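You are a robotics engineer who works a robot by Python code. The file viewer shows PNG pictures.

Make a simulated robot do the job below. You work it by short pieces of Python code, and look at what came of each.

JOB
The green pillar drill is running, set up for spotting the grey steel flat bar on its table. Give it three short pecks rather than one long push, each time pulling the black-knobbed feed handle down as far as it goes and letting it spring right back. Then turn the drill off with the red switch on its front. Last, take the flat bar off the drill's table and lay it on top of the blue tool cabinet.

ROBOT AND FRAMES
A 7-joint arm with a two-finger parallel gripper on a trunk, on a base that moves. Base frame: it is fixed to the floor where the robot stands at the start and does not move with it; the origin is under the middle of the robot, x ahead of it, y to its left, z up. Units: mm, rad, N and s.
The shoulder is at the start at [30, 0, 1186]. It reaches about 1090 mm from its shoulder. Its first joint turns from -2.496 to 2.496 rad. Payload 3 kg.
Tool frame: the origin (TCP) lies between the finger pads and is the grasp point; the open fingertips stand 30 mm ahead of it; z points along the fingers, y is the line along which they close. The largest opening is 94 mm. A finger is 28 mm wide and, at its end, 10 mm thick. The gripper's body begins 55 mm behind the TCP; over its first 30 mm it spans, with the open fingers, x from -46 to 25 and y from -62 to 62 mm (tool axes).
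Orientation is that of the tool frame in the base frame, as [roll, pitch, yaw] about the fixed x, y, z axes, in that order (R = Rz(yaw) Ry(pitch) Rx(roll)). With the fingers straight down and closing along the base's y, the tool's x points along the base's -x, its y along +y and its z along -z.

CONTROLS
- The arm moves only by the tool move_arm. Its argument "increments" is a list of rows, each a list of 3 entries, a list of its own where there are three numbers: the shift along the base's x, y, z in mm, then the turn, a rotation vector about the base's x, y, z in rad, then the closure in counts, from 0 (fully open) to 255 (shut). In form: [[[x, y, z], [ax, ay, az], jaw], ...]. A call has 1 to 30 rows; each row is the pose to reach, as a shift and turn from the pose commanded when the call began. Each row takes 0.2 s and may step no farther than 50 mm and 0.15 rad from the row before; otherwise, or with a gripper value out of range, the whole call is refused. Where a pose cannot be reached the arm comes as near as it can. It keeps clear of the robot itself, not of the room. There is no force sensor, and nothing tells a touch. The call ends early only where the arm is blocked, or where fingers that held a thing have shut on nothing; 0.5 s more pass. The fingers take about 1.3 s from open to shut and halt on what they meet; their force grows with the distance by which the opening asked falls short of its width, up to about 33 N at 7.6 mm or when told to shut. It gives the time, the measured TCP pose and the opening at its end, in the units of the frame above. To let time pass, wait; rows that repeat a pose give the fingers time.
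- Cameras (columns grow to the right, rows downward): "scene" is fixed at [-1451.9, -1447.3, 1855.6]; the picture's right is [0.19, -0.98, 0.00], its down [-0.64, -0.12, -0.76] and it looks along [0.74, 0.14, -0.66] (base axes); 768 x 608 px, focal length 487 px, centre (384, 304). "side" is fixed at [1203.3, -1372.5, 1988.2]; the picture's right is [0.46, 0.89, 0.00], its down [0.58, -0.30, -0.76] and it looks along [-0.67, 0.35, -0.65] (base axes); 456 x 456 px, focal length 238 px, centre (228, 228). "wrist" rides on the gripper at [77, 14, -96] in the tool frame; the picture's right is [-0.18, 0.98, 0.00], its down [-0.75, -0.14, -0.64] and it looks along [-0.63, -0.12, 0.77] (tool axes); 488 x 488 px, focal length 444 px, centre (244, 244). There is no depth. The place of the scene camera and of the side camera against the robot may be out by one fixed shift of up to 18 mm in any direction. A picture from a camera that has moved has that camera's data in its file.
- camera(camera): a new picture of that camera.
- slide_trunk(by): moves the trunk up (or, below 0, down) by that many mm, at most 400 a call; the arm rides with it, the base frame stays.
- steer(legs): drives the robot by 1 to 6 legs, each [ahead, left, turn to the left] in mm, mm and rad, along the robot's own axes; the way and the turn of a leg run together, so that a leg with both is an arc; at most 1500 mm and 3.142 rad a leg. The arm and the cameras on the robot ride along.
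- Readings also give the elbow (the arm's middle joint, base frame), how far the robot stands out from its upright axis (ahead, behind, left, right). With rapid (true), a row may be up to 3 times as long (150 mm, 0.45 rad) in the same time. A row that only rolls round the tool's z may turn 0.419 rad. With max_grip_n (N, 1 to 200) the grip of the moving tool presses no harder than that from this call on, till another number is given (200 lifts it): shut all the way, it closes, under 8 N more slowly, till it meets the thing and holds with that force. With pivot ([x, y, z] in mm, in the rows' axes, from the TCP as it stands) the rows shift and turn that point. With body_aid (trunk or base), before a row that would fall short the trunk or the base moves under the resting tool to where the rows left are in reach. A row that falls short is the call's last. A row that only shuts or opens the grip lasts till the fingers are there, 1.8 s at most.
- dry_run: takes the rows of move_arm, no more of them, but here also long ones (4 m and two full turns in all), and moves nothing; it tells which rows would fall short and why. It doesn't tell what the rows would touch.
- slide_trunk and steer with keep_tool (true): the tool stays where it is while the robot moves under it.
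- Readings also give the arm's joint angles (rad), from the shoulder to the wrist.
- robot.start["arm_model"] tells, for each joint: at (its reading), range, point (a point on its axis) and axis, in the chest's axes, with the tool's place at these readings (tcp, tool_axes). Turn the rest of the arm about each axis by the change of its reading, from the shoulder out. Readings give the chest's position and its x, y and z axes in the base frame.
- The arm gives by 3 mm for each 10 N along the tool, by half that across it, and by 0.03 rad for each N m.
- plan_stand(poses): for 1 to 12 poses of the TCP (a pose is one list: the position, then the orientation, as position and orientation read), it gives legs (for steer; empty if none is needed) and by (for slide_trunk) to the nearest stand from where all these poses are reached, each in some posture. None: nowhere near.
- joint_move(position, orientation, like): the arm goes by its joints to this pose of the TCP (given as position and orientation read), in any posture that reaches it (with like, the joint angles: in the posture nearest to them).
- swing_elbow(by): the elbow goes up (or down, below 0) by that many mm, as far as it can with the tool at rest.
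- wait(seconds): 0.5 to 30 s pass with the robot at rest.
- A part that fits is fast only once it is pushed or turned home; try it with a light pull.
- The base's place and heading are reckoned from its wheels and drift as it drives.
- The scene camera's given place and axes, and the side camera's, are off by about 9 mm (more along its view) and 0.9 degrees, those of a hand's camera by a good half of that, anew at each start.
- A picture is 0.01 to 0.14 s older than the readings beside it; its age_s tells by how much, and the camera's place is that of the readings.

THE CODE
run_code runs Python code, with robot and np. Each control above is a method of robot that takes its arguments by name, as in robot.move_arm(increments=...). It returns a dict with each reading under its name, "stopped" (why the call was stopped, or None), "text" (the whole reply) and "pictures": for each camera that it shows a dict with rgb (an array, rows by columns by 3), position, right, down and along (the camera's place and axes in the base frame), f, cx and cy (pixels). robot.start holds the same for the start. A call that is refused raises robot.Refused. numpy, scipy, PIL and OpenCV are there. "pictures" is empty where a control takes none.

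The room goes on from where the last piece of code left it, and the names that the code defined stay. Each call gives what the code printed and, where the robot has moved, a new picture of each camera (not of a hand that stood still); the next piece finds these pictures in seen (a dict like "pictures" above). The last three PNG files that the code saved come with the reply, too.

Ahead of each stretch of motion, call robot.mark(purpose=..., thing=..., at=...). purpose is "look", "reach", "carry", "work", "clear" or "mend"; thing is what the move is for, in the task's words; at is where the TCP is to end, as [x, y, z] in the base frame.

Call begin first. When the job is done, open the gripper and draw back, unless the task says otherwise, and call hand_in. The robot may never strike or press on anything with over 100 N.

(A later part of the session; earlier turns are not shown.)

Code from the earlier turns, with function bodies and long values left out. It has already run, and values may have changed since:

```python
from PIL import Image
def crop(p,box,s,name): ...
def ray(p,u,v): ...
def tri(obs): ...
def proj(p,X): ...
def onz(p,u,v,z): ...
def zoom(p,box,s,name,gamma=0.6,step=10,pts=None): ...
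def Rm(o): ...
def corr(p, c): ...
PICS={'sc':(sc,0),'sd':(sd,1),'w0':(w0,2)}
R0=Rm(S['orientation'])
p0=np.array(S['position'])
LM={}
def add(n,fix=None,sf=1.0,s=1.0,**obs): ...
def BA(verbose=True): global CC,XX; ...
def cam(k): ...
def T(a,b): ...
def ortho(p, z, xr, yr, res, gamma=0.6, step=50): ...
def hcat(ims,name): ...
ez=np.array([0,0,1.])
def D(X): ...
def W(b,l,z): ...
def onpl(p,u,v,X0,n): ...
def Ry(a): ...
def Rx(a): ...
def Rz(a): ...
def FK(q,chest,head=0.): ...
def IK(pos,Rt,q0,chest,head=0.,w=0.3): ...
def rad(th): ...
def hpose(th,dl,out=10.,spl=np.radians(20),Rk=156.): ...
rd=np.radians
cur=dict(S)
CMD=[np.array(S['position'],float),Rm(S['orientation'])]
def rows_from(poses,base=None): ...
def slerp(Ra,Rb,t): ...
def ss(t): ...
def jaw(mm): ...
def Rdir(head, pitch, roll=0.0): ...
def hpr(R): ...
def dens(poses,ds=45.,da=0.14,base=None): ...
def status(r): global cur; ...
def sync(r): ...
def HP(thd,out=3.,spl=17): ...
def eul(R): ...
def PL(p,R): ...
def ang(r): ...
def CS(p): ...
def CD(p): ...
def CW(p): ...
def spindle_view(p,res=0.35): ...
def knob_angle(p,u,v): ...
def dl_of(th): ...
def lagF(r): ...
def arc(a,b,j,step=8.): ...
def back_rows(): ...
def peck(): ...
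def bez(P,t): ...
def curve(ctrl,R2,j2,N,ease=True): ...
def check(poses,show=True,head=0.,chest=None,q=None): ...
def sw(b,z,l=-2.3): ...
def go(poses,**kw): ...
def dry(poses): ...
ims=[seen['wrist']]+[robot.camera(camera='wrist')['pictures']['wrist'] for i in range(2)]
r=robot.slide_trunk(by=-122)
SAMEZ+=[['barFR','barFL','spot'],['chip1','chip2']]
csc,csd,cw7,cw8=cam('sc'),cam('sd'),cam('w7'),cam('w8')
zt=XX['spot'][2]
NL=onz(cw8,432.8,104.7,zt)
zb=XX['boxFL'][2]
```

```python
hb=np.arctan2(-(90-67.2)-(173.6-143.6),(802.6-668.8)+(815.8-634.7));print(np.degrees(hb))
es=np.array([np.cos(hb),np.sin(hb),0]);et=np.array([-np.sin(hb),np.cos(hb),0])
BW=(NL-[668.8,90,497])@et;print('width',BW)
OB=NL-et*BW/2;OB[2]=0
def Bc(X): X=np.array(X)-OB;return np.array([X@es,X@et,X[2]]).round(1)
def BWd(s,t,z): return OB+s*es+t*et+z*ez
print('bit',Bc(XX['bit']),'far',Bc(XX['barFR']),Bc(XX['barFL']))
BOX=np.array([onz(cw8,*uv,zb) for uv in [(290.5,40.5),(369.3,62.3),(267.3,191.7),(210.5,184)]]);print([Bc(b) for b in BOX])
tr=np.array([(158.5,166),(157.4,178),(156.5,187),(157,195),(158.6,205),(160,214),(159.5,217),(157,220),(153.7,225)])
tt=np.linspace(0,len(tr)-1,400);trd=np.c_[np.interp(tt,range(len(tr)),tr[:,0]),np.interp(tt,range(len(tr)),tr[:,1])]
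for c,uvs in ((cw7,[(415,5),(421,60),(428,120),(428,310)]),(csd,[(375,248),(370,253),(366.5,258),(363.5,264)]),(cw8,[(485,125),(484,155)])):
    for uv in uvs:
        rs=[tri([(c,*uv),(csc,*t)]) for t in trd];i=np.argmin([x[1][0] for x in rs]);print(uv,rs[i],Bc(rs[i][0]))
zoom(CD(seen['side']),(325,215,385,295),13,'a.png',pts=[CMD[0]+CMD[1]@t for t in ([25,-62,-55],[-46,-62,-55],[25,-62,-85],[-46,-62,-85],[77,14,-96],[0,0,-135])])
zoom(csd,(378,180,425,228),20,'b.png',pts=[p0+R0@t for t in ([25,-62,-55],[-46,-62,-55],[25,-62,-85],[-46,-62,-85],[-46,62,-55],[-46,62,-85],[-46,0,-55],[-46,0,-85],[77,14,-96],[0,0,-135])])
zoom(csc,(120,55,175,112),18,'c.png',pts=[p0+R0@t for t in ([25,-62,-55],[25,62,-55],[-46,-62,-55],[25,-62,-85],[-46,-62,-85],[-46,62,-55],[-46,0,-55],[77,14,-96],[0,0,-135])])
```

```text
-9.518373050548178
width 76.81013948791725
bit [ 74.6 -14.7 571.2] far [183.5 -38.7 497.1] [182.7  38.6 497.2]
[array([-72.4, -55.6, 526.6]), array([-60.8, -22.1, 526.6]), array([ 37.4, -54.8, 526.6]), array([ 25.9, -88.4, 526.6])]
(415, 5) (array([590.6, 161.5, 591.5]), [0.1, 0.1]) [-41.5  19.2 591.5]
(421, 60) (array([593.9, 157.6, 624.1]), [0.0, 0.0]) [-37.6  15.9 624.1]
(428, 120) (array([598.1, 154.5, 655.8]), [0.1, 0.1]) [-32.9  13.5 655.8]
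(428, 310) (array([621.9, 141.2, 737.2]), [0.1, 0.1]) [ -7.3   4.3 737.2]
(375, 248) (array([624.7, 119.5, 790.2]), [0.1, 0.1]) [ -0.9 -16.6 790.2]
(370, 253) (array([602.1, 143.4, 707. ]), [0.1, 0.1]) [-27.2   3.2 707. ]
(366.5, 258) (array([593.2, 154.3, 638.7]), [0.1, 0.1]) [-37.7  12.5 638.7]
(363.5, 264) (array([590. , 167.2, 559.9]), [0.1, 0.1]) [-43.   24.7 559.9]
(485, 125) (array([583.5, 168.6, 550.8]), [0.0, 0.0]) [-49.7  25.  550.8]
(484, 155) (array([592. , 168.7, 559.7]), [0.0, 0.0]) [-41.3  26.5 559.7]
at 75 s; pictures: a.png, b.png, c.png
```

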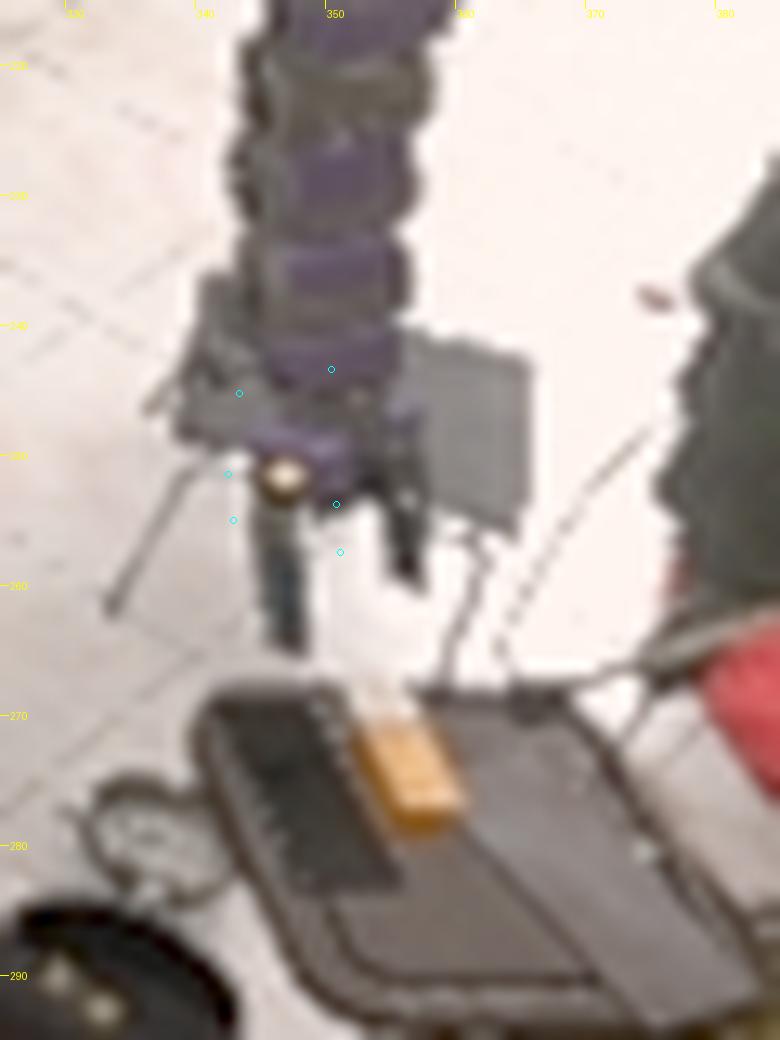

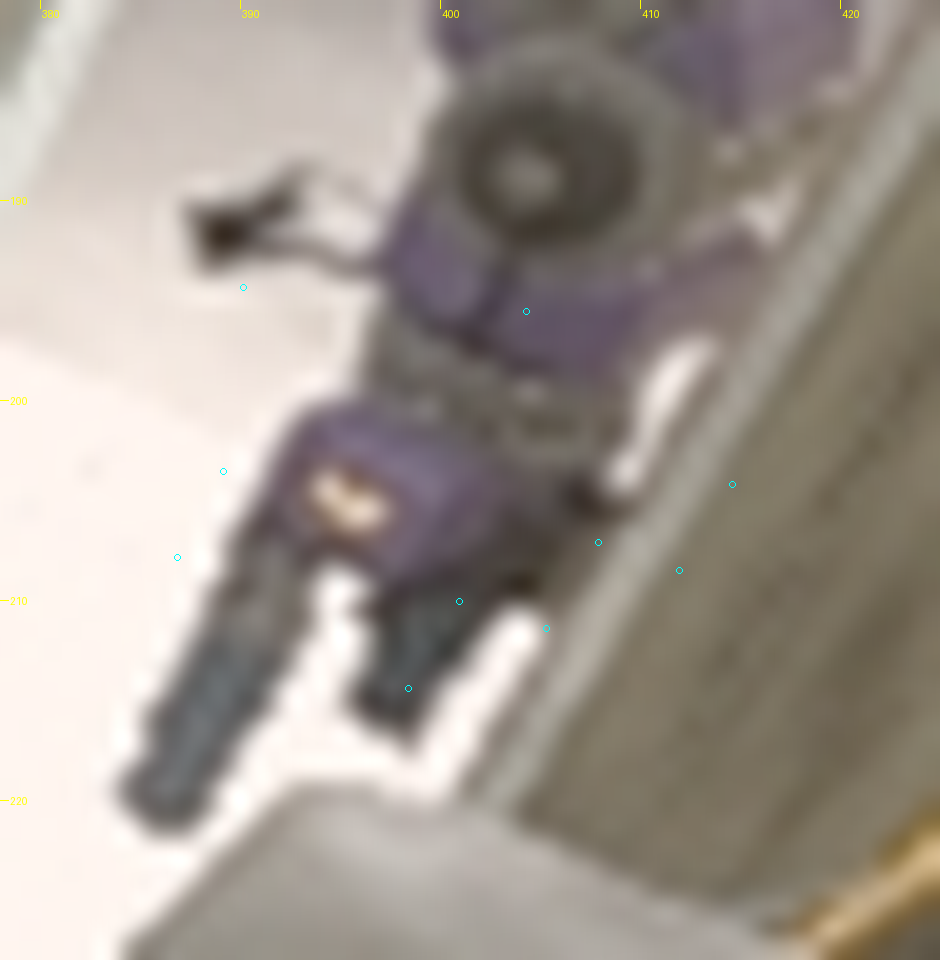

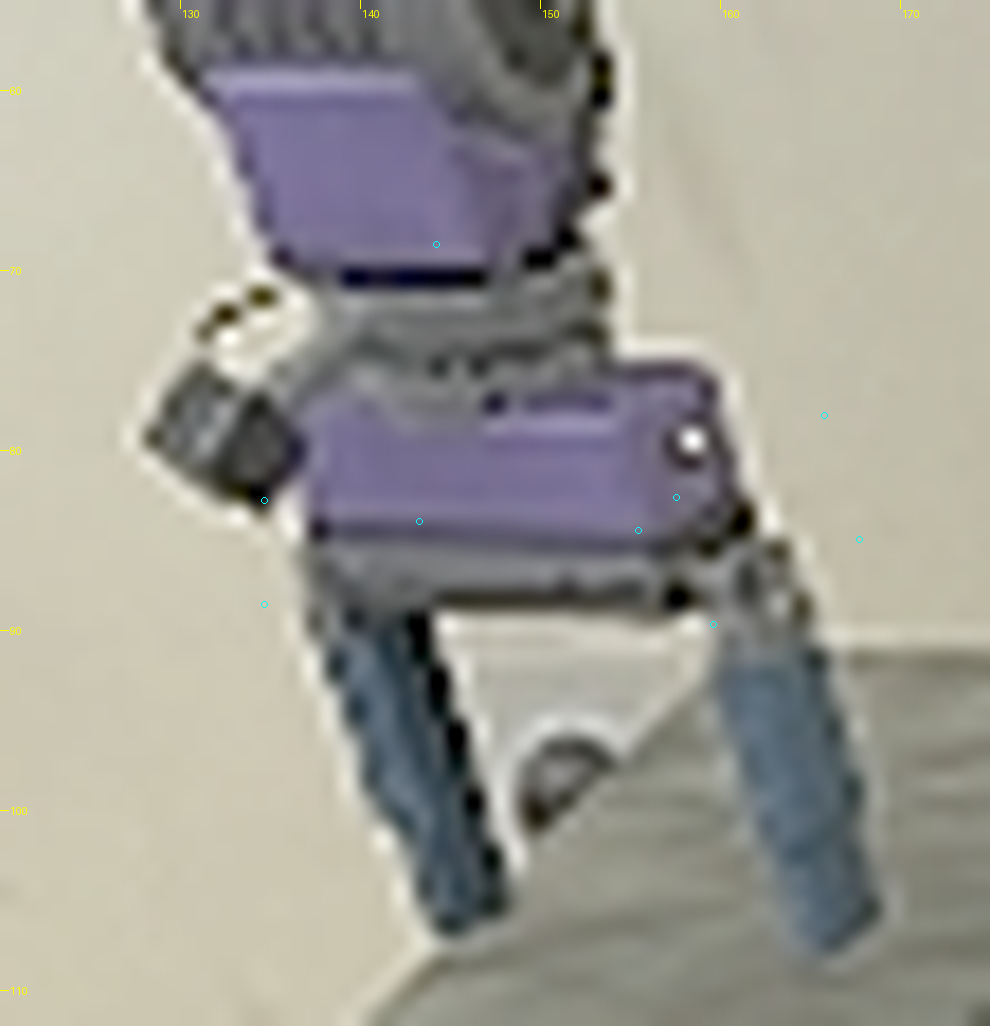

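```python
Rb=Rdir(hb,rd(47))
def bp(s,t,z,R=None): return BWd(s,t,z)-(Rb if R is None else R)@[14,0,30]
def corner(r=None):
    r=r or cur;return Bc(np.array(r['position'])+Rm(r['orientation'])@[14,0,30])
print(corner())
poses=curve([bp(10,-64,565),bp(68,-56,545),bp(78,-50,532)],Rb,0,8)
poses=[(p,slerp(CMD[1],Rb,min(1,(i+1)/5)),0) for i,(p,R,j) in enumerate(poses)]+[(bp(82,-40,524),Rb,0),(bp(83,-32,519),Rb,0)]
rest=[(bp(84,-18,512),Rb,0),(bp(85,0,504),Rb,0),(bp(85,0,488),Rb,0)]
ok=check(poses+rest)
for p,R,j in poses+rest: print(Bc(p+R@[14,0,30]),Bc(p+R@[25,62,-100]),Bc(p+R@[92,17,-114]),Bc(p+R@[-46,0,-55]))
if ok and dry(poses+rest):
    robot.mark(purpose='reach',thing='grey steel flat bar',at=bp(85,0,490).round().tolist())
    r=go(poses);print(corner())
```

```text
[-78.2 -76.8 576.3]
[557.  73. 606.] [-75.6  -1.8 605.8] [-0.5   0.43  0.42  0.47  0.04 -0.2  -0.42] 0.0
[582.  73. 600.] [-50.6  -7.6 600.4] [-0.55  0.45  0.42  0.44  0.02 -0.21 -0.31] 0.0
[610.  73. 593.] [-23.4 -13.8 593.5] [-0.59  0.47  0.4   0.41  0.03 -0.22 -0.19] 0.0
[636.  73. 586.] [  2.  -19.6 585.8] [-0.62  0.5   0.37  0.38  0.07 -0.22 -0.09] 0.0
[658.  73. 578.] [ 22.9 -24.  578.1] [-0.65  0.53  0.35  0.36  0.13 -0.23 -0.01] 0.0
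[673.  74. 571.] [ 37.6 -26.6 571.4] [-0.64  0.54  0.32  0.33  0.16 -0.21  0.01] 0.0
[681.  75. 566.] [ 46.1 -27.5 566.1] [-0.63  0.55  0.31  0.32  0.18 -0.2   0.02] 0.0
[685.  76. 563.] [ 50.  -27.4 562.7] [-0.63  0.56  0.3   0.31  0.19 -0.19  0.02] 0.0
[690.  85. 555.] [ 57.5 -19.7 554.7] [-0.64  0.57  0.28  0.29  0.24 -0.18  0.02] 0.0
[693.  92. 550.] [ 61.4 -12.6 549.7] [-0.65  0.58  0.28  0.28  0.28 -0.17  0.01] 0.0
[696. 106. 543.] [ 67.6  -0.  542.7] [-0.67  0.59  0.26  0.27  0.34 -0.16 -0.01] 0.0
[700. 124. 535.] [ 75.4  16.2 534.7] [-0.69  0.61  0.25  0.25  0.44 -0.15 -0.06] 0.0
[700. 124. 519.] [ 75.4  16.2 518.7] [-0.68  0.63  0.23  0.23  0.48 -0.14 -0.06] 0.0
[-56.9 -73.5 572.9] [-142.2  -23.9  678.4] [-198.7  -78.8  656.3] [-49.2 -71.6 676.6]
[-29.3 -69.3 567.8] [-119.7  -16.9  667.5] [-176.7  -69.4  641. ] [-28.9 -68.3 671.8]
[  0.5 -64.8 561.4] [-94.6  -9.5 655. ] [-151.6  -59.5  624.1] [ -6.4 -64.5 665.2]
[ 28.5 -60.6 554.3] [-70.6  -2.1 641.5] [-127.3  -49.6  606.4] [ 14.4 -60.6 657.4]
[ 51.6 -57.1 547.4] [-51.    4.9 628.1] [-106.9  -40.1  588.6] [ 30.4 -57.1 649.3]
[ 66.2 -53.9 540.7] [-36.4   8.1 621.3] [-92.3 -36.9 581.8] [ 45.  -53.9 642.5]
[ 74.5 -51.6 535.4] [-28.1  10.4 616. ] [-84.  -34.6 576.6] [ 53.2 -51.6 637.3]
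[ 78. -50. 532.] [-24.6  12.  612.6] [-80.5 -33.  573.2] [ 56.8 -50.  633.9]
[ 82. -40. 524.] [-20.6  22.  604.6] [-76.5 -23.  565.2] [ 60.8 -40.  625.9]
[ 83. -32. 519.] [-19.6  30.  599.6] [-75.5 -15.  560.2] [ 61.8 -32.  620.9]
[ 84. -18. 512.] [-18.6  44.  592.6] [-74.5  -1.  553.2] [ 62.8 -18.  613.9]
[ 85.  -0. 504.] [-17.6  62.  584.6] [-73.5  17.  545.2] [ 63.8  -0.  605.9]
[ 85.  -0. 488.] [-17.6  62.  568.6] [-73.5  17.  529.2] [ 63.8  -0.  589.9]
every row is in reach
t 76.9 stopped None pos [693.0, 92.2, 549.8] open 93.7 q [-0.744, 0.585, 0.34, 0.278, 0.202, -0.164, 0.07] trunk [-4.0, 386.0]
   rows 10 err [ 0.3 -0.3  0.1] [ 0.    -0.002 -0.   ]
[ 83.4 -32.2 519.1]
at 77 s; pictures: scene, wrist, side
```

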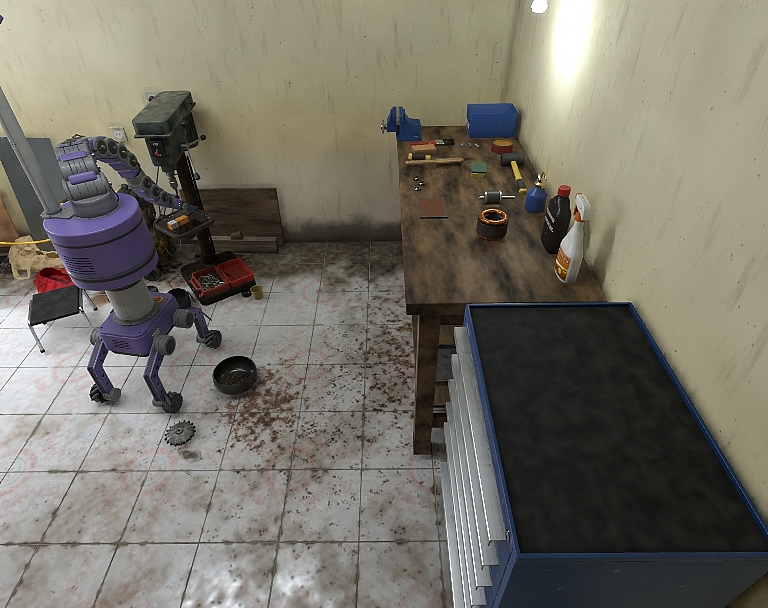

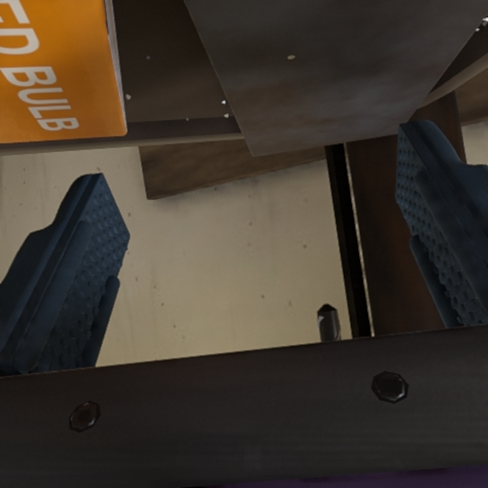

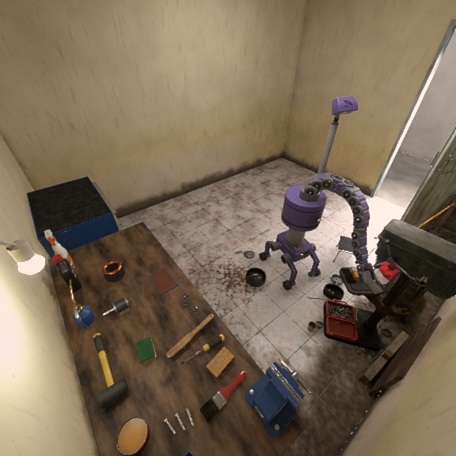

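```python
PICS['w9']=(seen['wrist'],2);cw9=cam('w9')
for n,uv in (('spot',(291.5,57.5)),('barFR',(251.5,156.5)),('boxFL',(127.5,135.5)),('bit',(326.5,304))):
    print(n,proj(cw9,XX[n]).round(1),uv);LM[n][0]['w9']=uv
BA(['barFR','barFL','spot','boxFL','chip1','chip2','chip3','bit'])
cw9=cam('w9')
for n in ('barFR','barFL','spot','boxFL','bit'): print(n,Bc(XX[n]))
zt=XX['spot'][2]
print('edges',Bc(onz(cw9,186,0,zt)),Bc(onz(cw9,222,85,zt)),Bc(onz(cw9,484,20,zt)),Bc(onz(cw9,430,92,zt)))
zoom(cw9,(100,0,488,200),3,'a.png',step=20,gamma=0.5,pts=[BWd(s,t,zt) for s in (60,85,110,183) for t in (-38.5,38.5)])
```

```text
spot [292.9  55. ] (291.5, 57.5)
barFR [254.1 156.5] (251.5, 156.5)
boxFL [126.4 138.1] (127.5, 135.5)
bit [329.7 307.4] (326.5, 304)
[[-4.5371  1.9006  9.5603  0.0144 -0.0063  0.0137]
 [ 8.75    2.2825 -1.5409  0.0073  0.0003 -0.0025]
 [-1.6446 -1.4332 -1.3216  0.0021 -0.0069 -0.0087]] 22.134605270166418
barFR [802.1  66.1 497.4] {'sc': [0.1, 0.2], 'sd': [0.0, -0.2], 'w7': [-0.4, -0.2], 'w8': [-0.6, -0.1], 'w9': [0.7, 0.5]}
barFL [814.6 142.8 497.6] {'sc': [0.2, -0.4], 'sd': [0.3, -0.2], 'w7': [0.0, -0.9], 'w8': [-0.2, -0.1]}
spot [700.2 107.8 497.9] {'w7': [-0.0, 0.1], 'w8': [0.2, 0.3], 'w9': [-0.1, -0.2]}
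boxFL [658.3  75.5 525.6] {'w7': [-0.1, -0.3], 'w8': [0.4, 0.1], 'sc': [0.3, 0.3], 'w9': [0.0, 0.2]}
chip1 [697.1  25.  490.1] {'w7': [0.1, 0.0], 'w8': [-0.1, -0.0]}
chip2 [713.5  45.3 490.1] {'w7': [-0.1, -0.0], 'w8': [0.1, 0.0]}
chip3 [749.1 174.8 489.6] {'w7': [0.2, -0.1], 'w8': [-0.2, 0.0]}
bit [700.6 108.3 570.5] {'w7': [-0.3, -0.1], 'w8': [-1.1, -0.9], 'sc': [0.1, -0.3], 'w9': [0.6, 0.3]}
barFR [182.9 -39.9 497.4]
barFL [182.5  37.8 497.6]
spot [ 75.5 -15.7 497.9]
boxFL [ 39.5 -54.5 525.6]
bit [ 75.8 -15.1 570.5]
edges [ 39.5 -37.8 497.9] [ 85.7 -38.4 497.9] [ 74.7  37.6 497.9] [125.9  37.2 497.9]
at 77 s; pictures: a.png
```

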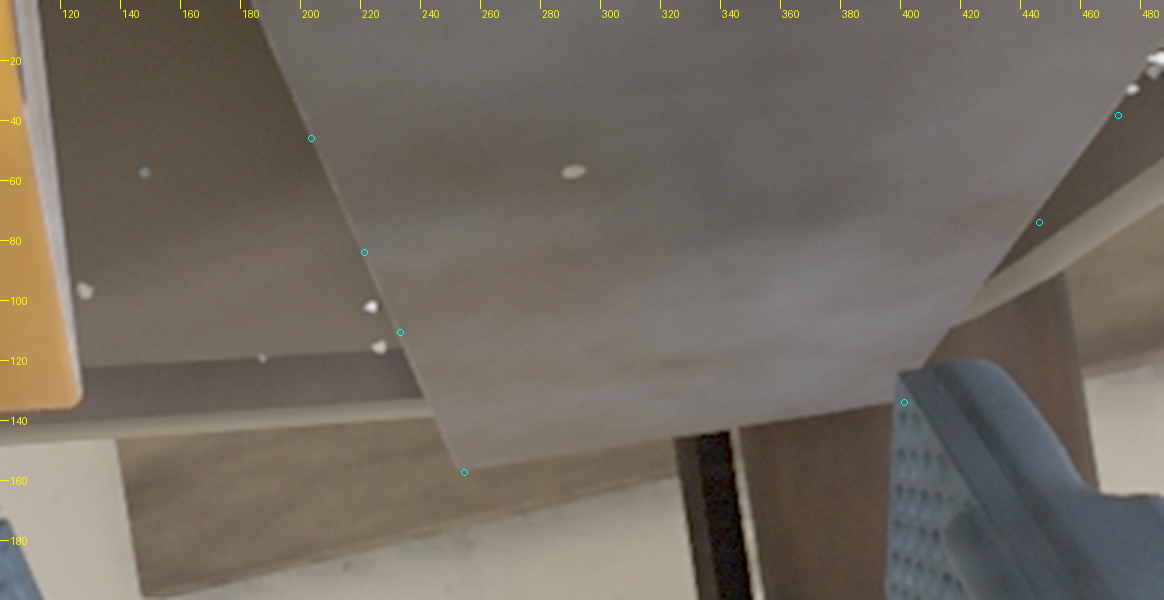

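```python
robot.mark(purpose='reach',thing='grey steel flat bar',at=bp(87,-0.5,490).round().tolist())
def lagn(r): return np.linalg.norm(np.array(r['position'])-CMD[0])
for ps in ([(85,-19,513)],[(86,-8,508)],[(87,-0.5,503),(87,-0.5,495),(87,-0.5,489.5)]):
    r=go([(bp(*c),Rb,0) for c in ps]);print(corner())
    if r['stopped'] or lagn(r)>3.5: break
```

```text
t 78.2 stopped None pos [697.9, 103.5, 545.4] open 93.7 q [-0.775, 0.597, 0.335, 0.26, 0.257, -0.148, 0.063] trunk [-4.0, 386.0]
   rows 1 err [ 1.1 -1.5  1.7] [ 0.    -0.002  0.002]
[ 86.4 -20.2 514.7]
t 78.8 stopped None pos [699.5, 115.8, 541.4] open 93.7 q [-0.803, 0.609, 0.333, 0.244, 0.307, -0.136, 0.051] trunk [-4.0, 386.0]
   rows 1 err [-0.1  0.1  2.7] [ 0.    -0.002  0.002]
[ 85.9  -7.8 510.7]
t 79.9 stopped None pos [701.9, 122.5, 521.5] open 93.7 q [-0.709, 0.621, 0.257, 0.236, 0.433, -0.141, -0.03] trunk [-4.0, 386.0]
   rows 3 err [ 0.1 -0.4  1.3] [-0.001  0.001 -0.002]
[ 87.1  -0.9 490.8]
at 80 s; pictures: scene, wrist, side
```

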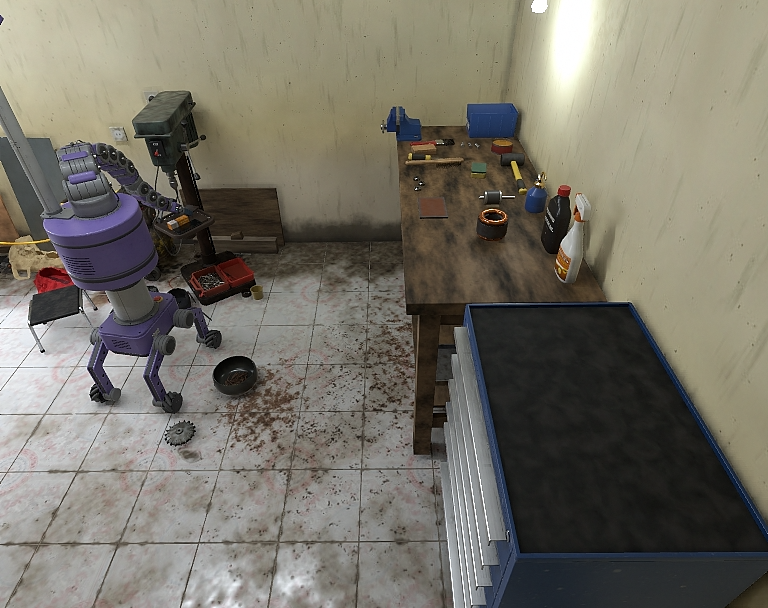

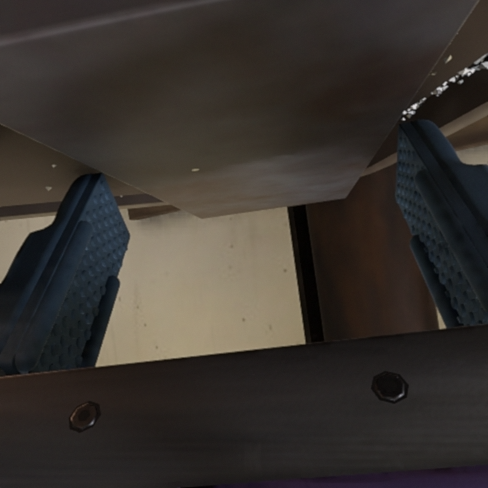

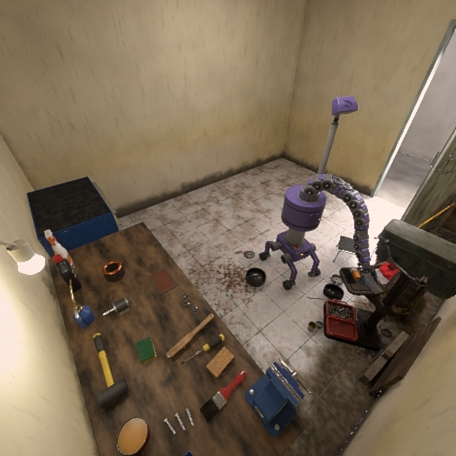

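```python
PICS['w10']=(seen['wrist'],2);cw10=cam('w10')
print(proj(cw10,XX['spot']),proj(cw10,XX['barFR']),proj(cw10,XX['barFL']))
r=go([(CMD[0],CMD[1],255)],max_grip_n=200);print(corner())
WB0=robot.camera(camera='wrist')['pictures']['wrist'];RB0=r;Image.fromarray(WB0['rgb']).save('a.png')
if r['stopped'] is None and 72<r['opening']<80:
    robot.mark(purpose='carry',thing='grey steel flat bar',at=[-700,-1680,1000])
    r=go([(bp(*c),Rb,255) for c in [(87,-0.5,493),(86.5,-0.5,500),(86,0,511),(84.5,0,523),(82,0,533),(80,-1,538)]]);print(corner())
```

```text
[189.81663175 167.73101996] [196.60252016 216.94355995] [343.64535808 196.03821052]
t 81.0 stopped None pos [703.0, 122.7, 522.0] open 77.2 q [-0.71, 0.621, 0.257, 0.236, 0.433, -0.141, -0.03] trunk [-4.0, 386.0]
   rows 1 err [ 1.2 -0.2  1.8] [-0.001 -0.001  0.   ]
[ 88.2  -0.5 491.3]
t 82.8 stopped None pos [695.6, 122.9, 569.5] open 77.2 q [-0.63, 0.553, 0.236, 0.302, 0.412, -0.178, -0.105] trunk [-4.0, 386.0]
   rows 6 err [ 0.7 -0.7  0.8] [-0.003  0.006  0.   ]
[ 80.7  -1.6 538.7]
at 83 s; pictures: scene, wrist, side, a.png
```

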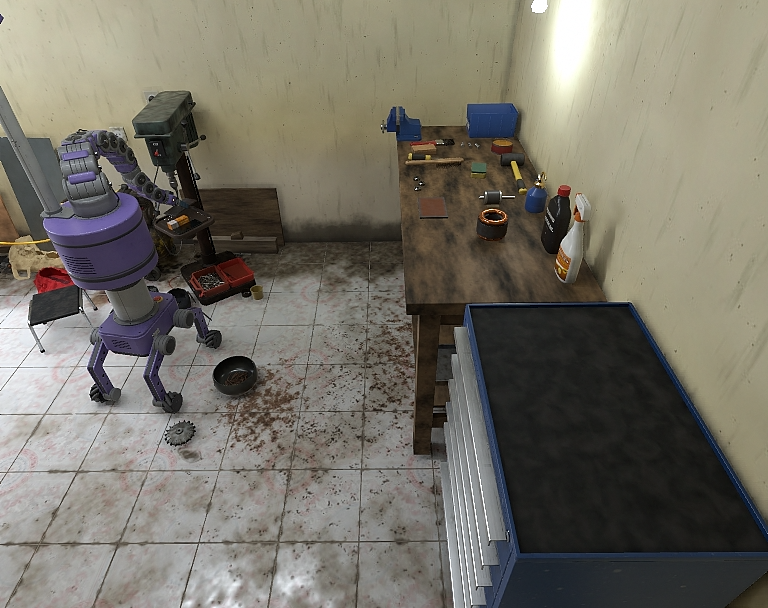

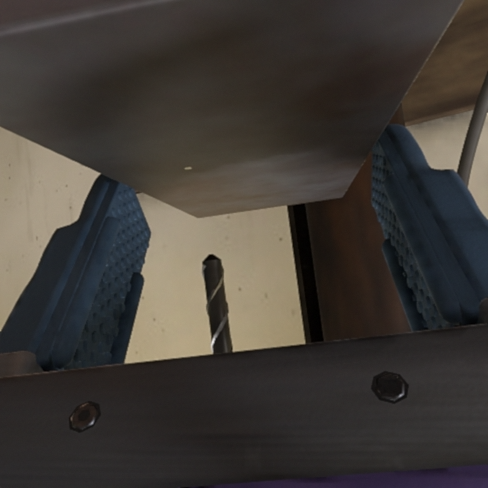

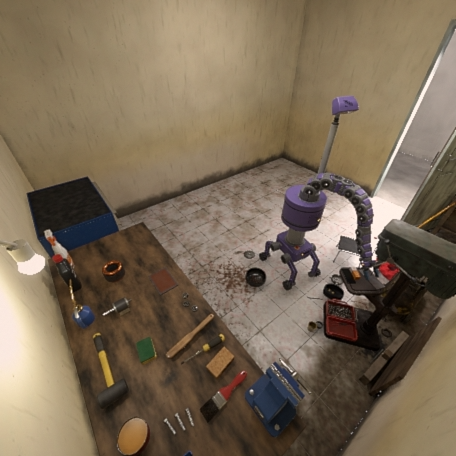

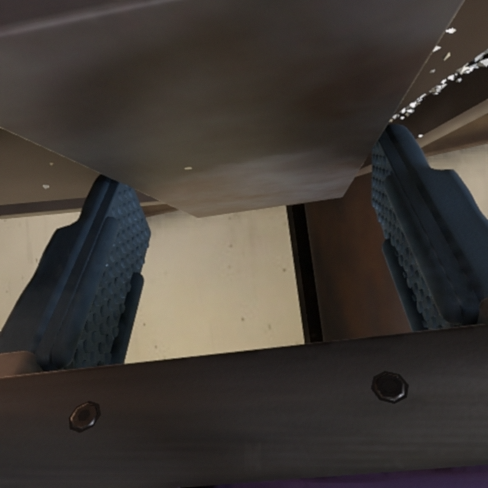

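```python
poses=[(bp(*c),Rb,255) for c in [(80,-9,540),(79,-24,543),(76,-40,545),(64,-51,546),(42,-57,547),(14,-60,547),(-16,-62,548),(-42,-63,556),(-60,-64,576),(-69,-65,606),(-73,-66,640),(-74,-66,670),(-74,-66,686),(-74,-66,690)]]
ok=check(poses,show=False)
if ok and dry(poses):
    robot.mark(purpose='carry',thing='grey steel flat bar',at=[-690,-1715,997])
    r=go(poses);print(corner(),r['stands out'])
csc,csd=cam('sc'),cam('sd')
print('back wall',onz(csd,120,216,0),onz(csd,240,173,0),onz(csd,283,157,0))
print('gear',XX['gear'],[onz(csc,*uv,12) for uv in [(164.5,438),(195.5,427),(173,445.5),(186,420),(167,428)]])
print('wheel',[onz(csc,*uv,z) for uv,z in [((176,403),55),((174,413),5)]])
for n in ('cab1','cab2','cab3','bench'): print(n,XX[n].round(1))
```

```text
every row is in reach
t 86.1 stopped None pos [533.6, 84.1, 721.9] open 77.2 q [-0.382, 0.34, 0.204, 0.602, 0.305, -0.396, -0.141] trunk [-4.0, 386.0]
   rows 14 err [ 1.4 -0.8  1.2] [-0.001  0.004  0.002]
[-72.6 -66.6 691.2] [572.0, 298.0, 250.0, 269.0]
back wall [-1792.4 -1475.6     0. ] [-2137.8   619.9     0. ] [-2340.6  1728.4     0. ]
gear [-338.84643482 -280.59321256   18.11819901] [array([-378. , -225.7,   12. ]), array([-299.8, -334.6,   12. ]), array([-407.1, -282.8,   12. ]), array([-271.5, -273.1,   12. ]), array([-327.1, -209.2,   12. ])]
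wheel [array([-218.3, -207.7,   55. ]), array([-239.9, -193.6,    5. ])]
cab1 [ -392.9 -1467.2   975. ]
cab2 [ -311.5 -1912.9   974.9]
cab3 [-1055.7 -1587.8   974.8]
bench [ -307.1 -1288.    879.7]
at 86 s; pictures: scene, wrist, side
```

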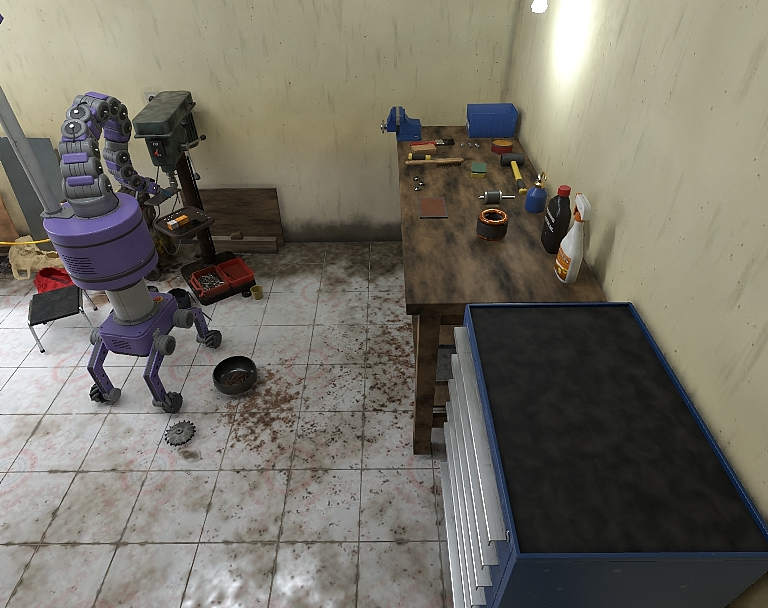

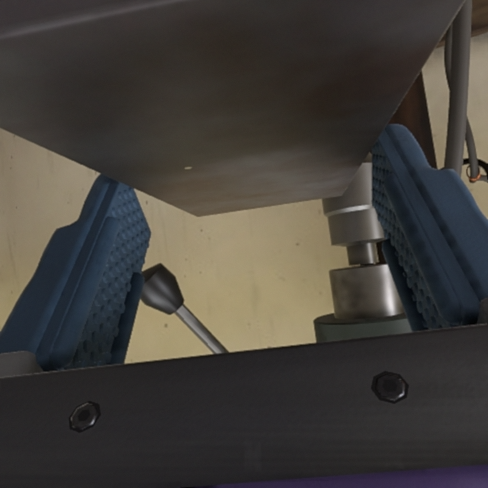

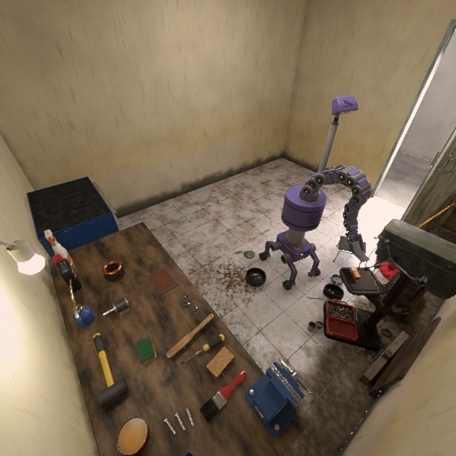

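```python
def leg_between(a,b):
    d=np.array(b[:2])-a[:2];w=b[2]-a[2];m=a[2]+w/2
    k=1 if abs(w)<1e-6 else (w/2)/np.sin(w/2)
    v=Rz(-m)[:2,:2]@d*k;return [round(float(v[0]),1),round(float(v[1]),1),round(float(w),4)]
def leg_path(a,l,n=40):
    out=[]
    for t in np.linspace(0,1,n):
        w=l[2]*t;k=1 if abs(w)<1e-6 else np.sin(w/2)/(w/2)
        out.append(np.r_[a[:2]+Rz(a[2]+w/2)[:2,:2]@np.array(l[:2])*t*k,a[2]+w])
    return np.array(out)
OBS=[(-339,-278,70),(-15,-408,110),(175,493,20),(11,714,20),(-307,-1288,10),(-560,-1460,10),(-730,-1490,10),(-900,-1520,10),(-1060,-1550,10)]
def clear(path):
    c,s=np.cos(path[:,2]),np.sin(path[:,2]);o=[]
    for x,y,rr in OBS:
        dx,dy=x-path[:,0],y-path[:,1];u,v=np.abs(c*dx+s*dy)-290,np.abs(-s*dx+c*dy)-240
        o.append((np.hypot(np.maximum(u,0),np.maximum(v,0))-rr).min())
    return np.array(o)
ec=XX['cab1']-XX['cab3'];ec[2]=0;ec/=np.linalg.norm(ec);en=np.array([ec[1],-ec[0],0]);hc=np.arctan2(en[1],en[0])
FM=(XX['cab1']+XX['cab3'])/2
G=np.r_[(FM-en*520-ec*60)[:2],hc];print(G,np.degrees(hc))
A1=np.array([-200,140,0.]);best=[]
for x in range(-1200,-600,20):
  for y in range(-300,300,20):
    for th in range(-80,21,10):
        M=np.array([x,y,rd(th)]);l1,l2=leg_between(A1,M),leg_between(M,G)
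        c=min(clear(leg_path(A1,l1,14)).min(),clear(leg_path(M,l2,14)).min())
        if c>=90: best.append((np.hypot(*l1[:2])+np.hypot(*l2[:2])+100*(abs(l1[2])+abs(l2[2])),x,y,th,c))
best.sort();print(np.array(best[:6]).round())
```

```text
[ -876.38094853 -1026.61006421    -1.39081381] -79.6877611428086
[]
at 86 s; pictures: none, as the robot has not moved
```

```python
print(clear(np.array([A1])).round(),clear(np.array([G])).round())
A1=np.array([-260,180,0.]);print(clear(leg_path(np.zeros(3),[-260,180,0])).round());best=[]
for x in range(-1300,-600,25):
  for y in range(-200,400,25):
    for th in range(-80,21,10):
        M=np.array([x,y,rd(th)]);l1,l2=leg_between(A1,M),leg_between(M,G)
        c=min(clear(leg_path(A1,l1,14)).min(),clear(leg_path(M,l2,14)).min())
        if c>=80: best.append((np.hypot(*l1[:2])+np.hypot(*l2[:2])+100*(abs(l1[2])+abs(l2[2])),x,y,th,c))
best.sort();print(np.array(best[:6]).round())
for way in ([A1,[-760,110,0],[-860,-480,rd(-15)],G],[A1,[-790,110,0],[-850,-520,rd(-20)],G],[A1,[-800,100,rd(-10)],[-870,-480,rd(-35)],G]):
    way=[np.array(w,float) for w in way];ls=[leg_between(a,b) for a,b in zip(way,way[1:])]
    print(ls,sum(np.hypot(*l[:2]) for l in ls),[clear(leg_path(a,l)).min().round() for a,l in zip(way,ls)])
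```

```text
[ 108.  198.  121.  314. 1178. 1352. 1401. 1468. 1548.] [ 479.  627. 1454. 1558.  272.  183.  182.  181.  185.]
[ -11.   58.  123.  274. 1038. 1240. 1315. 1408. 1510.]
[[ 2177. -1125.  -150.    20.    81.]
 [ 2208. -1150.  -150.    20.    85.]
 [ 2220. -1150.   -50.    10.    86.]
 [ 2222. -1150.    25.     0.    82.]
 [ 2227. -1150.  -125.    20.    85.]
 [ 2241. -1175.  -150.    20.    89.]]
[[-500.0, -70.0, 0.0], [-22.2, -599.7, -0.2618], [412.5, -403.5, -1.129]] 1682.0212149848428 [np.float64(95.0), np.float64(82.0), np.float64(110.0)]
[[-530.0, -70.0, 0.0], [50.6, -634.1, -0.3491], [387.5, -363.1, -1.0417]] 1701.753052312161 [np.float64(98.0), np.float64(69.0), np.float64(125.0)]
[[-531.6, -126.9, -0.1745], [158.5, -567.1, -0.4363], [468.5, -308.1, -0.7799]] 1696.0995828516525 [np.float64(54.0), np.float64(50.0), np.float64(162.0)]
at 86 s; pictures: none, as the robot has not moved
```

```python
PLACE=FM+en*205;PLACE[2]=997
robot.mark(purpose='carry',thing='grey steel flat bar',at=PLACE.round().tolist())
r=robot.steer(legs=[[-260,180,0],[-520,-70,0]]);status(r);print(r['text'])
if r['stopped'] is None and r['opening']>72:
    r=robot.slide_trunk(by=350);status(r)
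sync(r)
```

```text
t 91.0 stopped None pos [-240.3, 191.4, 721.4] open 77.2 q [-0.384, 0.342, 0.204, 0.602, 0.304, -0.398, -0.14] trunk [-6.0, 384.0]
time_s: 91.0
position: [-240.3, 191.4, 721.4]
orientation: [-3.139, 0.82, 2.972]
opening: 77.2
joint angles: [-0.384, 0.342, 0.204, 0.602, 0.304, -0.398, -0.14]
elbow: [-374.9, 180.7, 1105.2]
trunk travel left (down, up): [-6.0, 384.0]
robot x, y, heading: [-774.4, 107.7, -0.008]
stands out: [572.0, 296.0, 263.0, 267.0]
chest position: [-771.3, 110.9, 999.3]
chest axes: [[1.0, -0.0064, -0.003], [0.0063, 1.0, -0.0015], [0.003, 0.0015, 1.0]]
t 95.4 stopped None pos [-240.1, 190.4, 1071.5] open 77.2 q [-0.384, 0.342, 0.209, 0.604, 0.298, -0.4, -0.143] trunk [-356.0, 34.0]
at 95 s; pictures: scene, wrist, side
```

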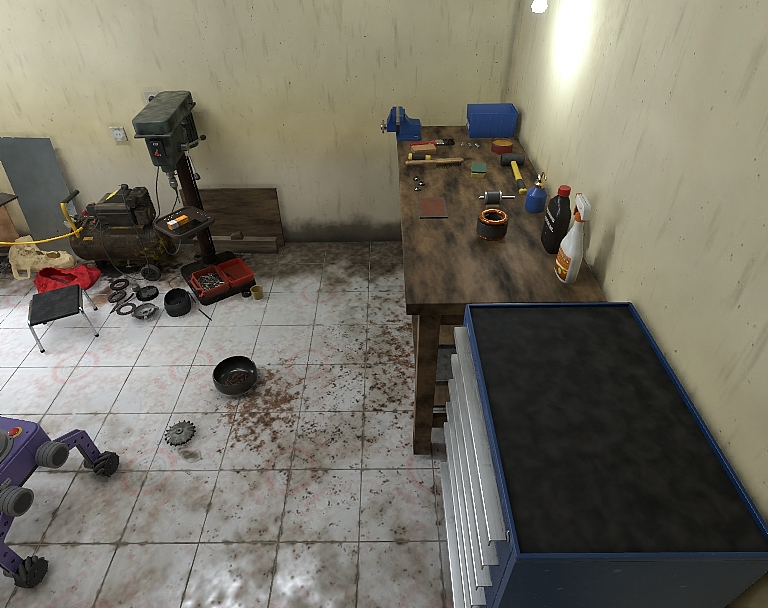

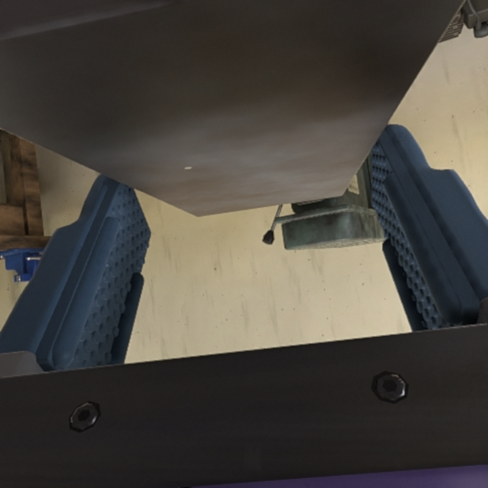

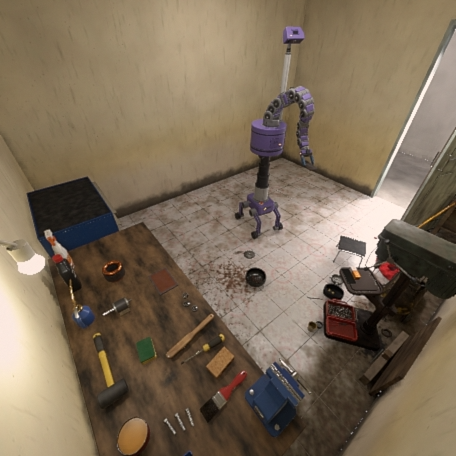

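```python
x,y,h=cur['robot x, y, heading']
wfr=onz(csc,105.5,463.5,55);wrr=onz(csc,31,570,55);est=onz(csc,16.5,431.5,XX['estop'][2])
print(wfr-[x,y,0],wrr-[x,y,0],est-[x,y,0],XX['estop'].round(),onz(csc,213,339,55),onz(csc,172,403,55))
way=[np.array([x,y,h]),np.array([-870,-480,rd(-15)]),G]
ls=[leg_between(a,b) for a,b in zip(way,way[1:])];cl=[clear(leg_path(a,l)).min().round() for a,l in zip(way,ls)];print(ls,cl)
if np.linalg.norm((est-[x,y,0]-XX['estop'])[:2])<35 and min(cl)>80:
    robot.mark(purpose='carry',thing='grey steel flat bar',at=PLACE.round().tolist())
    r=robot.steer(legs=ls);status(r);print(r['text']);sync(r)
```

```text
[ 214.3 -183.3   55. ] [-209.2 -180.6   55. ] [ 96.7 -66.3 413.9] [ 92. -57. 414.] [ 208.9 -188.1   55. ] [-221.5 -189.3   55. ]
[[-16.0, -596.8, -0.2538], [419.6, -395.8, -1.129]] [np.float64(96.0), np.float64(119.0)]
t 101.9 stopped None pos [-702.9, -1538.5, 1070.9] open 77.2 q [-0.384, 0.342, 0.209, 0.604, 0.3, -0.4, -0.143] trunk [-356.0, 34.0]
time_s: 101.9
position: [-702.9, -1538.5, 1070.9]
orientation: [-3.139, 0.822, 1.577]
opening: 77.2
joint angles: [-0.384, 0.342, 0.209, 0.604, 0.3, -0.4, -0.143]
elbow: [-735.6, -1409.2, 1454.3]
trunk travel left (down, up): [-356.0, 34.0]
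robot x, y, heading: [-878.3, -1026.9, -1.404]
stands out: [572.0, 291.0, 263.0, 256.0]
chest position: [-873.1, -1031.4, 1348.7]
chest axes: [[0.1679, -0.9858, -0.0034], [0.9858, 0.1679, -0.0016], [0.0022, -0.0031, 1.0]]
cut short: leg 2
at 102 s; pictures: scene, wrist, side
```

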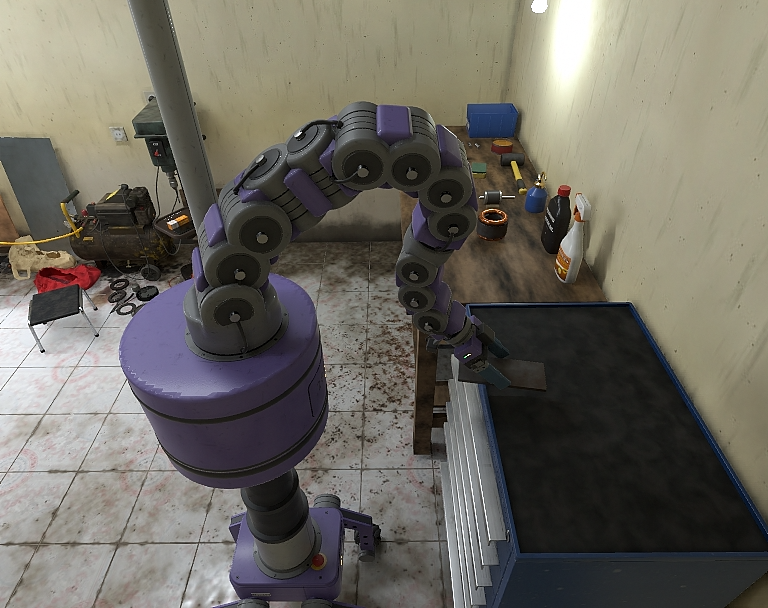

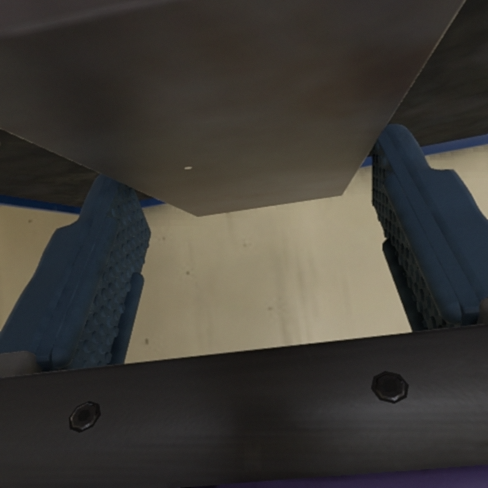

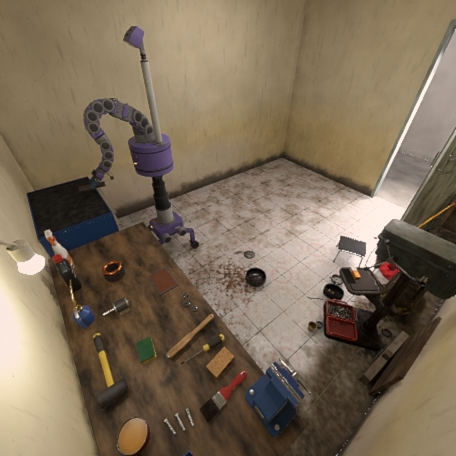

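```python
pc,Rc=np.array(cur['position']),Rm(cur['orientation'])
pb,Rb0=np.array(RB0['position']),Rm(RB0['orientation'])
BAR_T=np.array([Rb0.T@(BWd(s,t-0.5,497.5)-pb) for s,t in ((0,38.5),(183,38.5),(183,-38.5),(0,-38.5))])
barw=pc+BAR_T@Rc.T;print(barw.round(1))
s1,d1,w1_=CS(seen['scene']),CD(seen['side']),CW(seen['wrist'])
zoom(s1,(450,290,570,400),9,'a.png',pts=list(barw)+[XX['cab1']])
zoom(d1,(65,160,120,220),16,'b.png',pts=list(barw)+[XX['cab1'],XX['cab3']])
cab4=XX['cab2']+XX['cab3']-XX['cab1']
zoom(w1_,(0,100,488,260),3,'c.png',step=20,pts=[XX['cab2']+(cab4-XX['cab2'])*t for t in np.linspace(0,1,30)])
```

```text
[[ -664.7 -1462.6  1046.4]
 [ -664.  -1645.6  1046.4]
 [ -741.  -1645.9  1046.4]
 [ -741.7 -1462.9  1046.4]]
at 102 s; pictures: a.png, b.png, c.png
```

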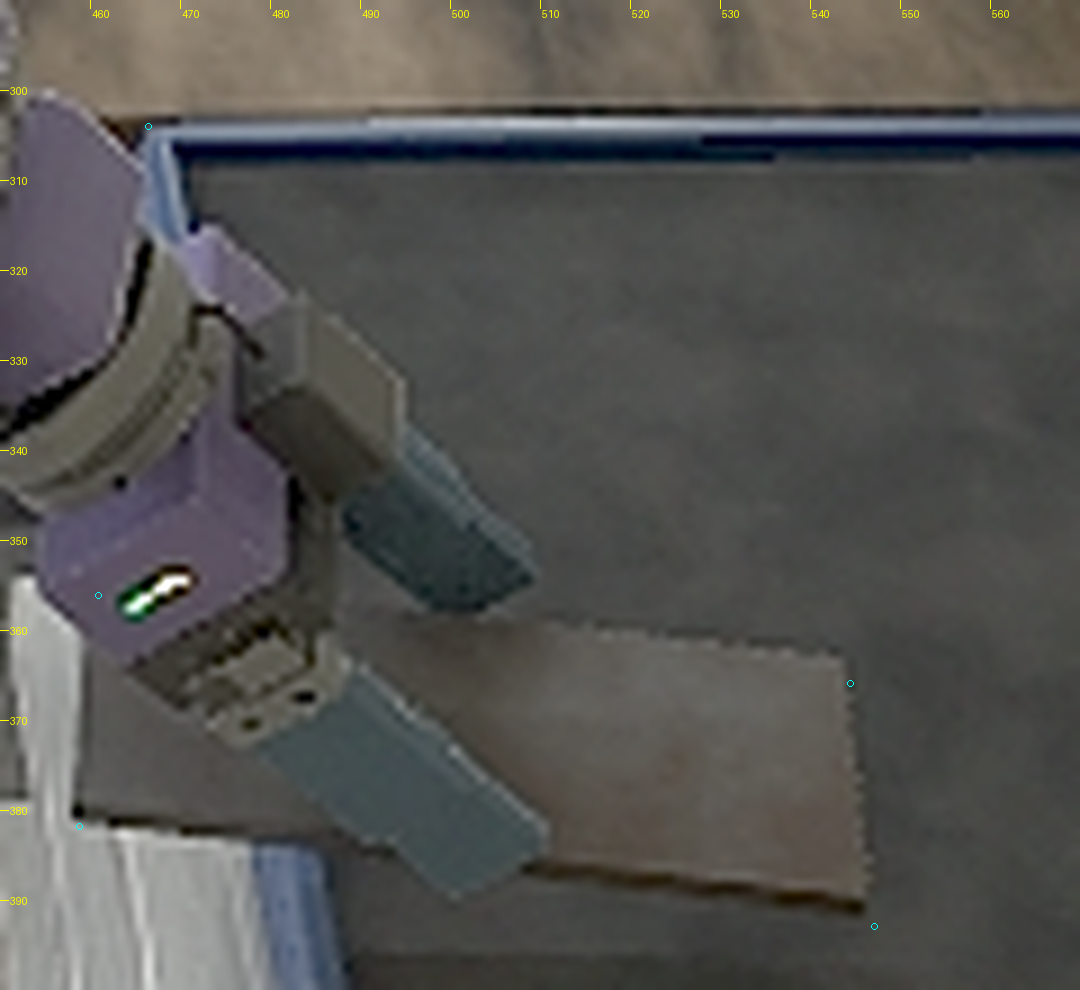

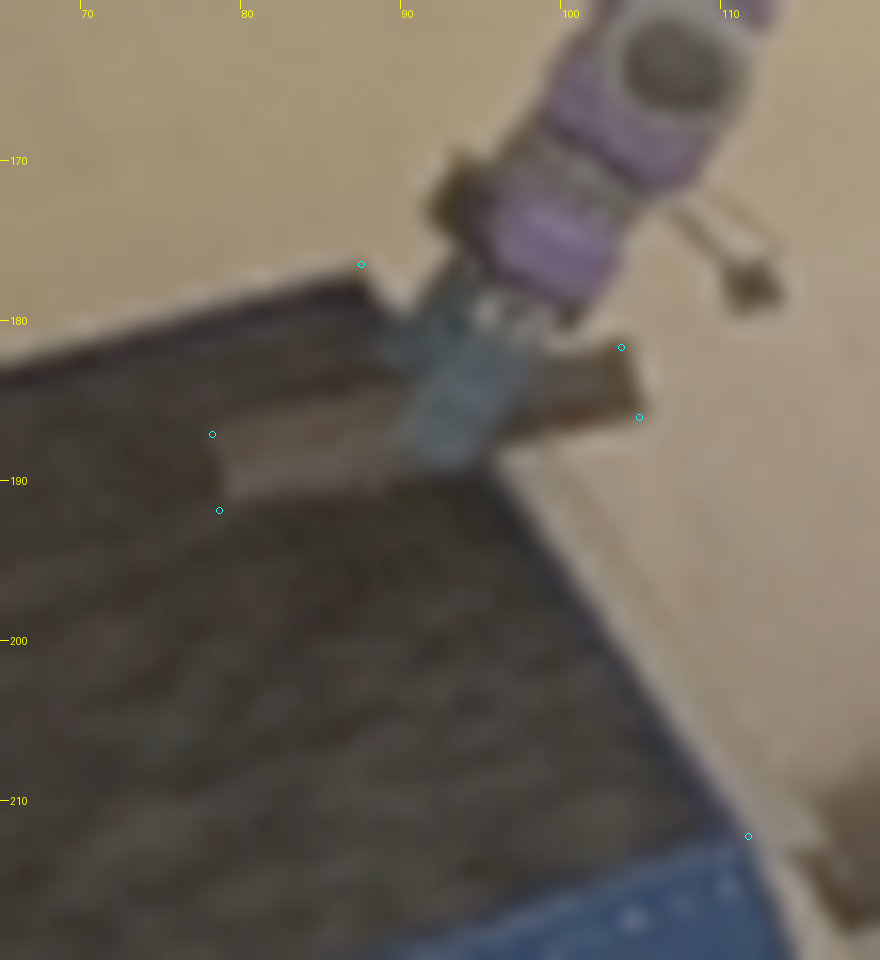

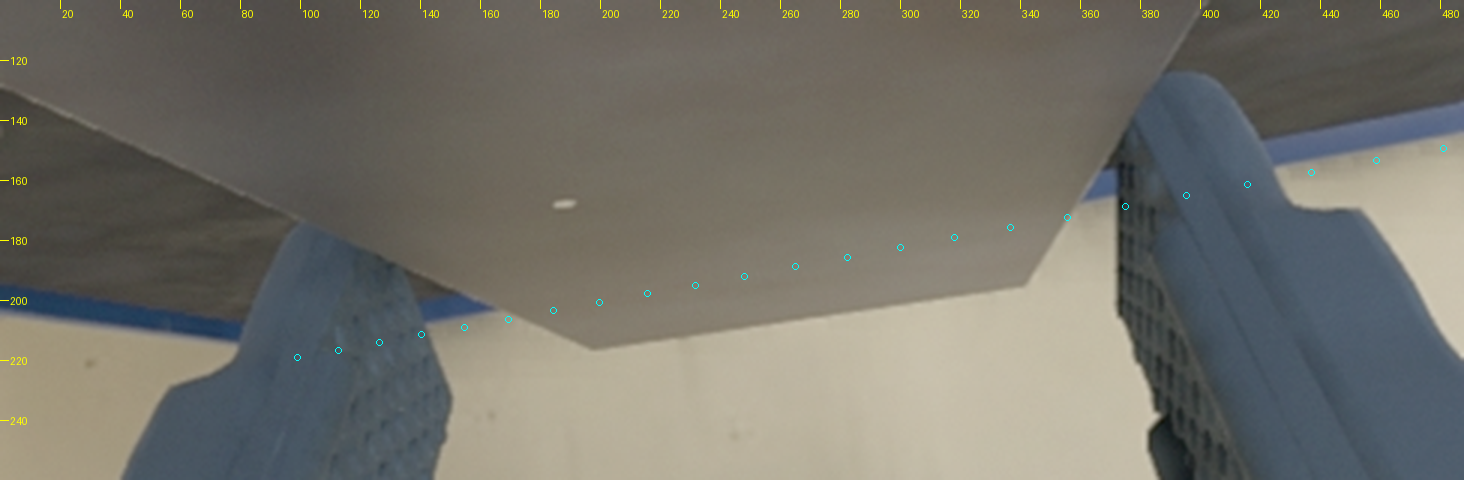

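```python
Rp=Rdir(hc,rd(46.9))
def cp(d,z,lat=0): return np.r_[(FM+en*d+ec*lat)[:2],z]-Rp@[14,0,30]
def ccorner(r=None):
    r=r or cur;X=np.array(r['position'])+Rm(r['orientation'])@[14,0,30];return np.array([(X-FM)@en,(X-FM)@ec,X[2]]).round(1)
print(ccorner(),(cp(220,975)+BAR_T@Rp.T)[:,2])
W1=w1_
poses=curve([cp(140,1040,8),cp(220,1020),cp(220,975)],Rp,255,10)
ok=check(poses+[(cp(220,955),Rp,255)],show=False,head=cur['robot x, y, heading'][2]);print(ok)
if ok and dry(poses+[(cp(220,955),Rp,255)]):
    robot.mark(purpose='carry',thing='grey steel flat bar',at=cp(220,962).round().tolist())
    r=go(poses);print(ccorner())
```

```text
[  26.9   16.8 1040.2] [981.52313098 980.8933173  980.80993101 981.4397447 ]
True
every row is in reach
t 104.3 stopped None pos [-688.5, -1731.4, 1003.8] open 77.2 q [-0.257, 0.464, 0.12, 0.37, 0.065, -0.188, -0.077] trunk [-356.0, 34.0]
   rows 10 err [-1.4  0.4 -1.9] [ 0.001 -0.002  0.   ]
[219.4  -1.3 973.1]
at 104 s; pictures: scene, wrist, side
```

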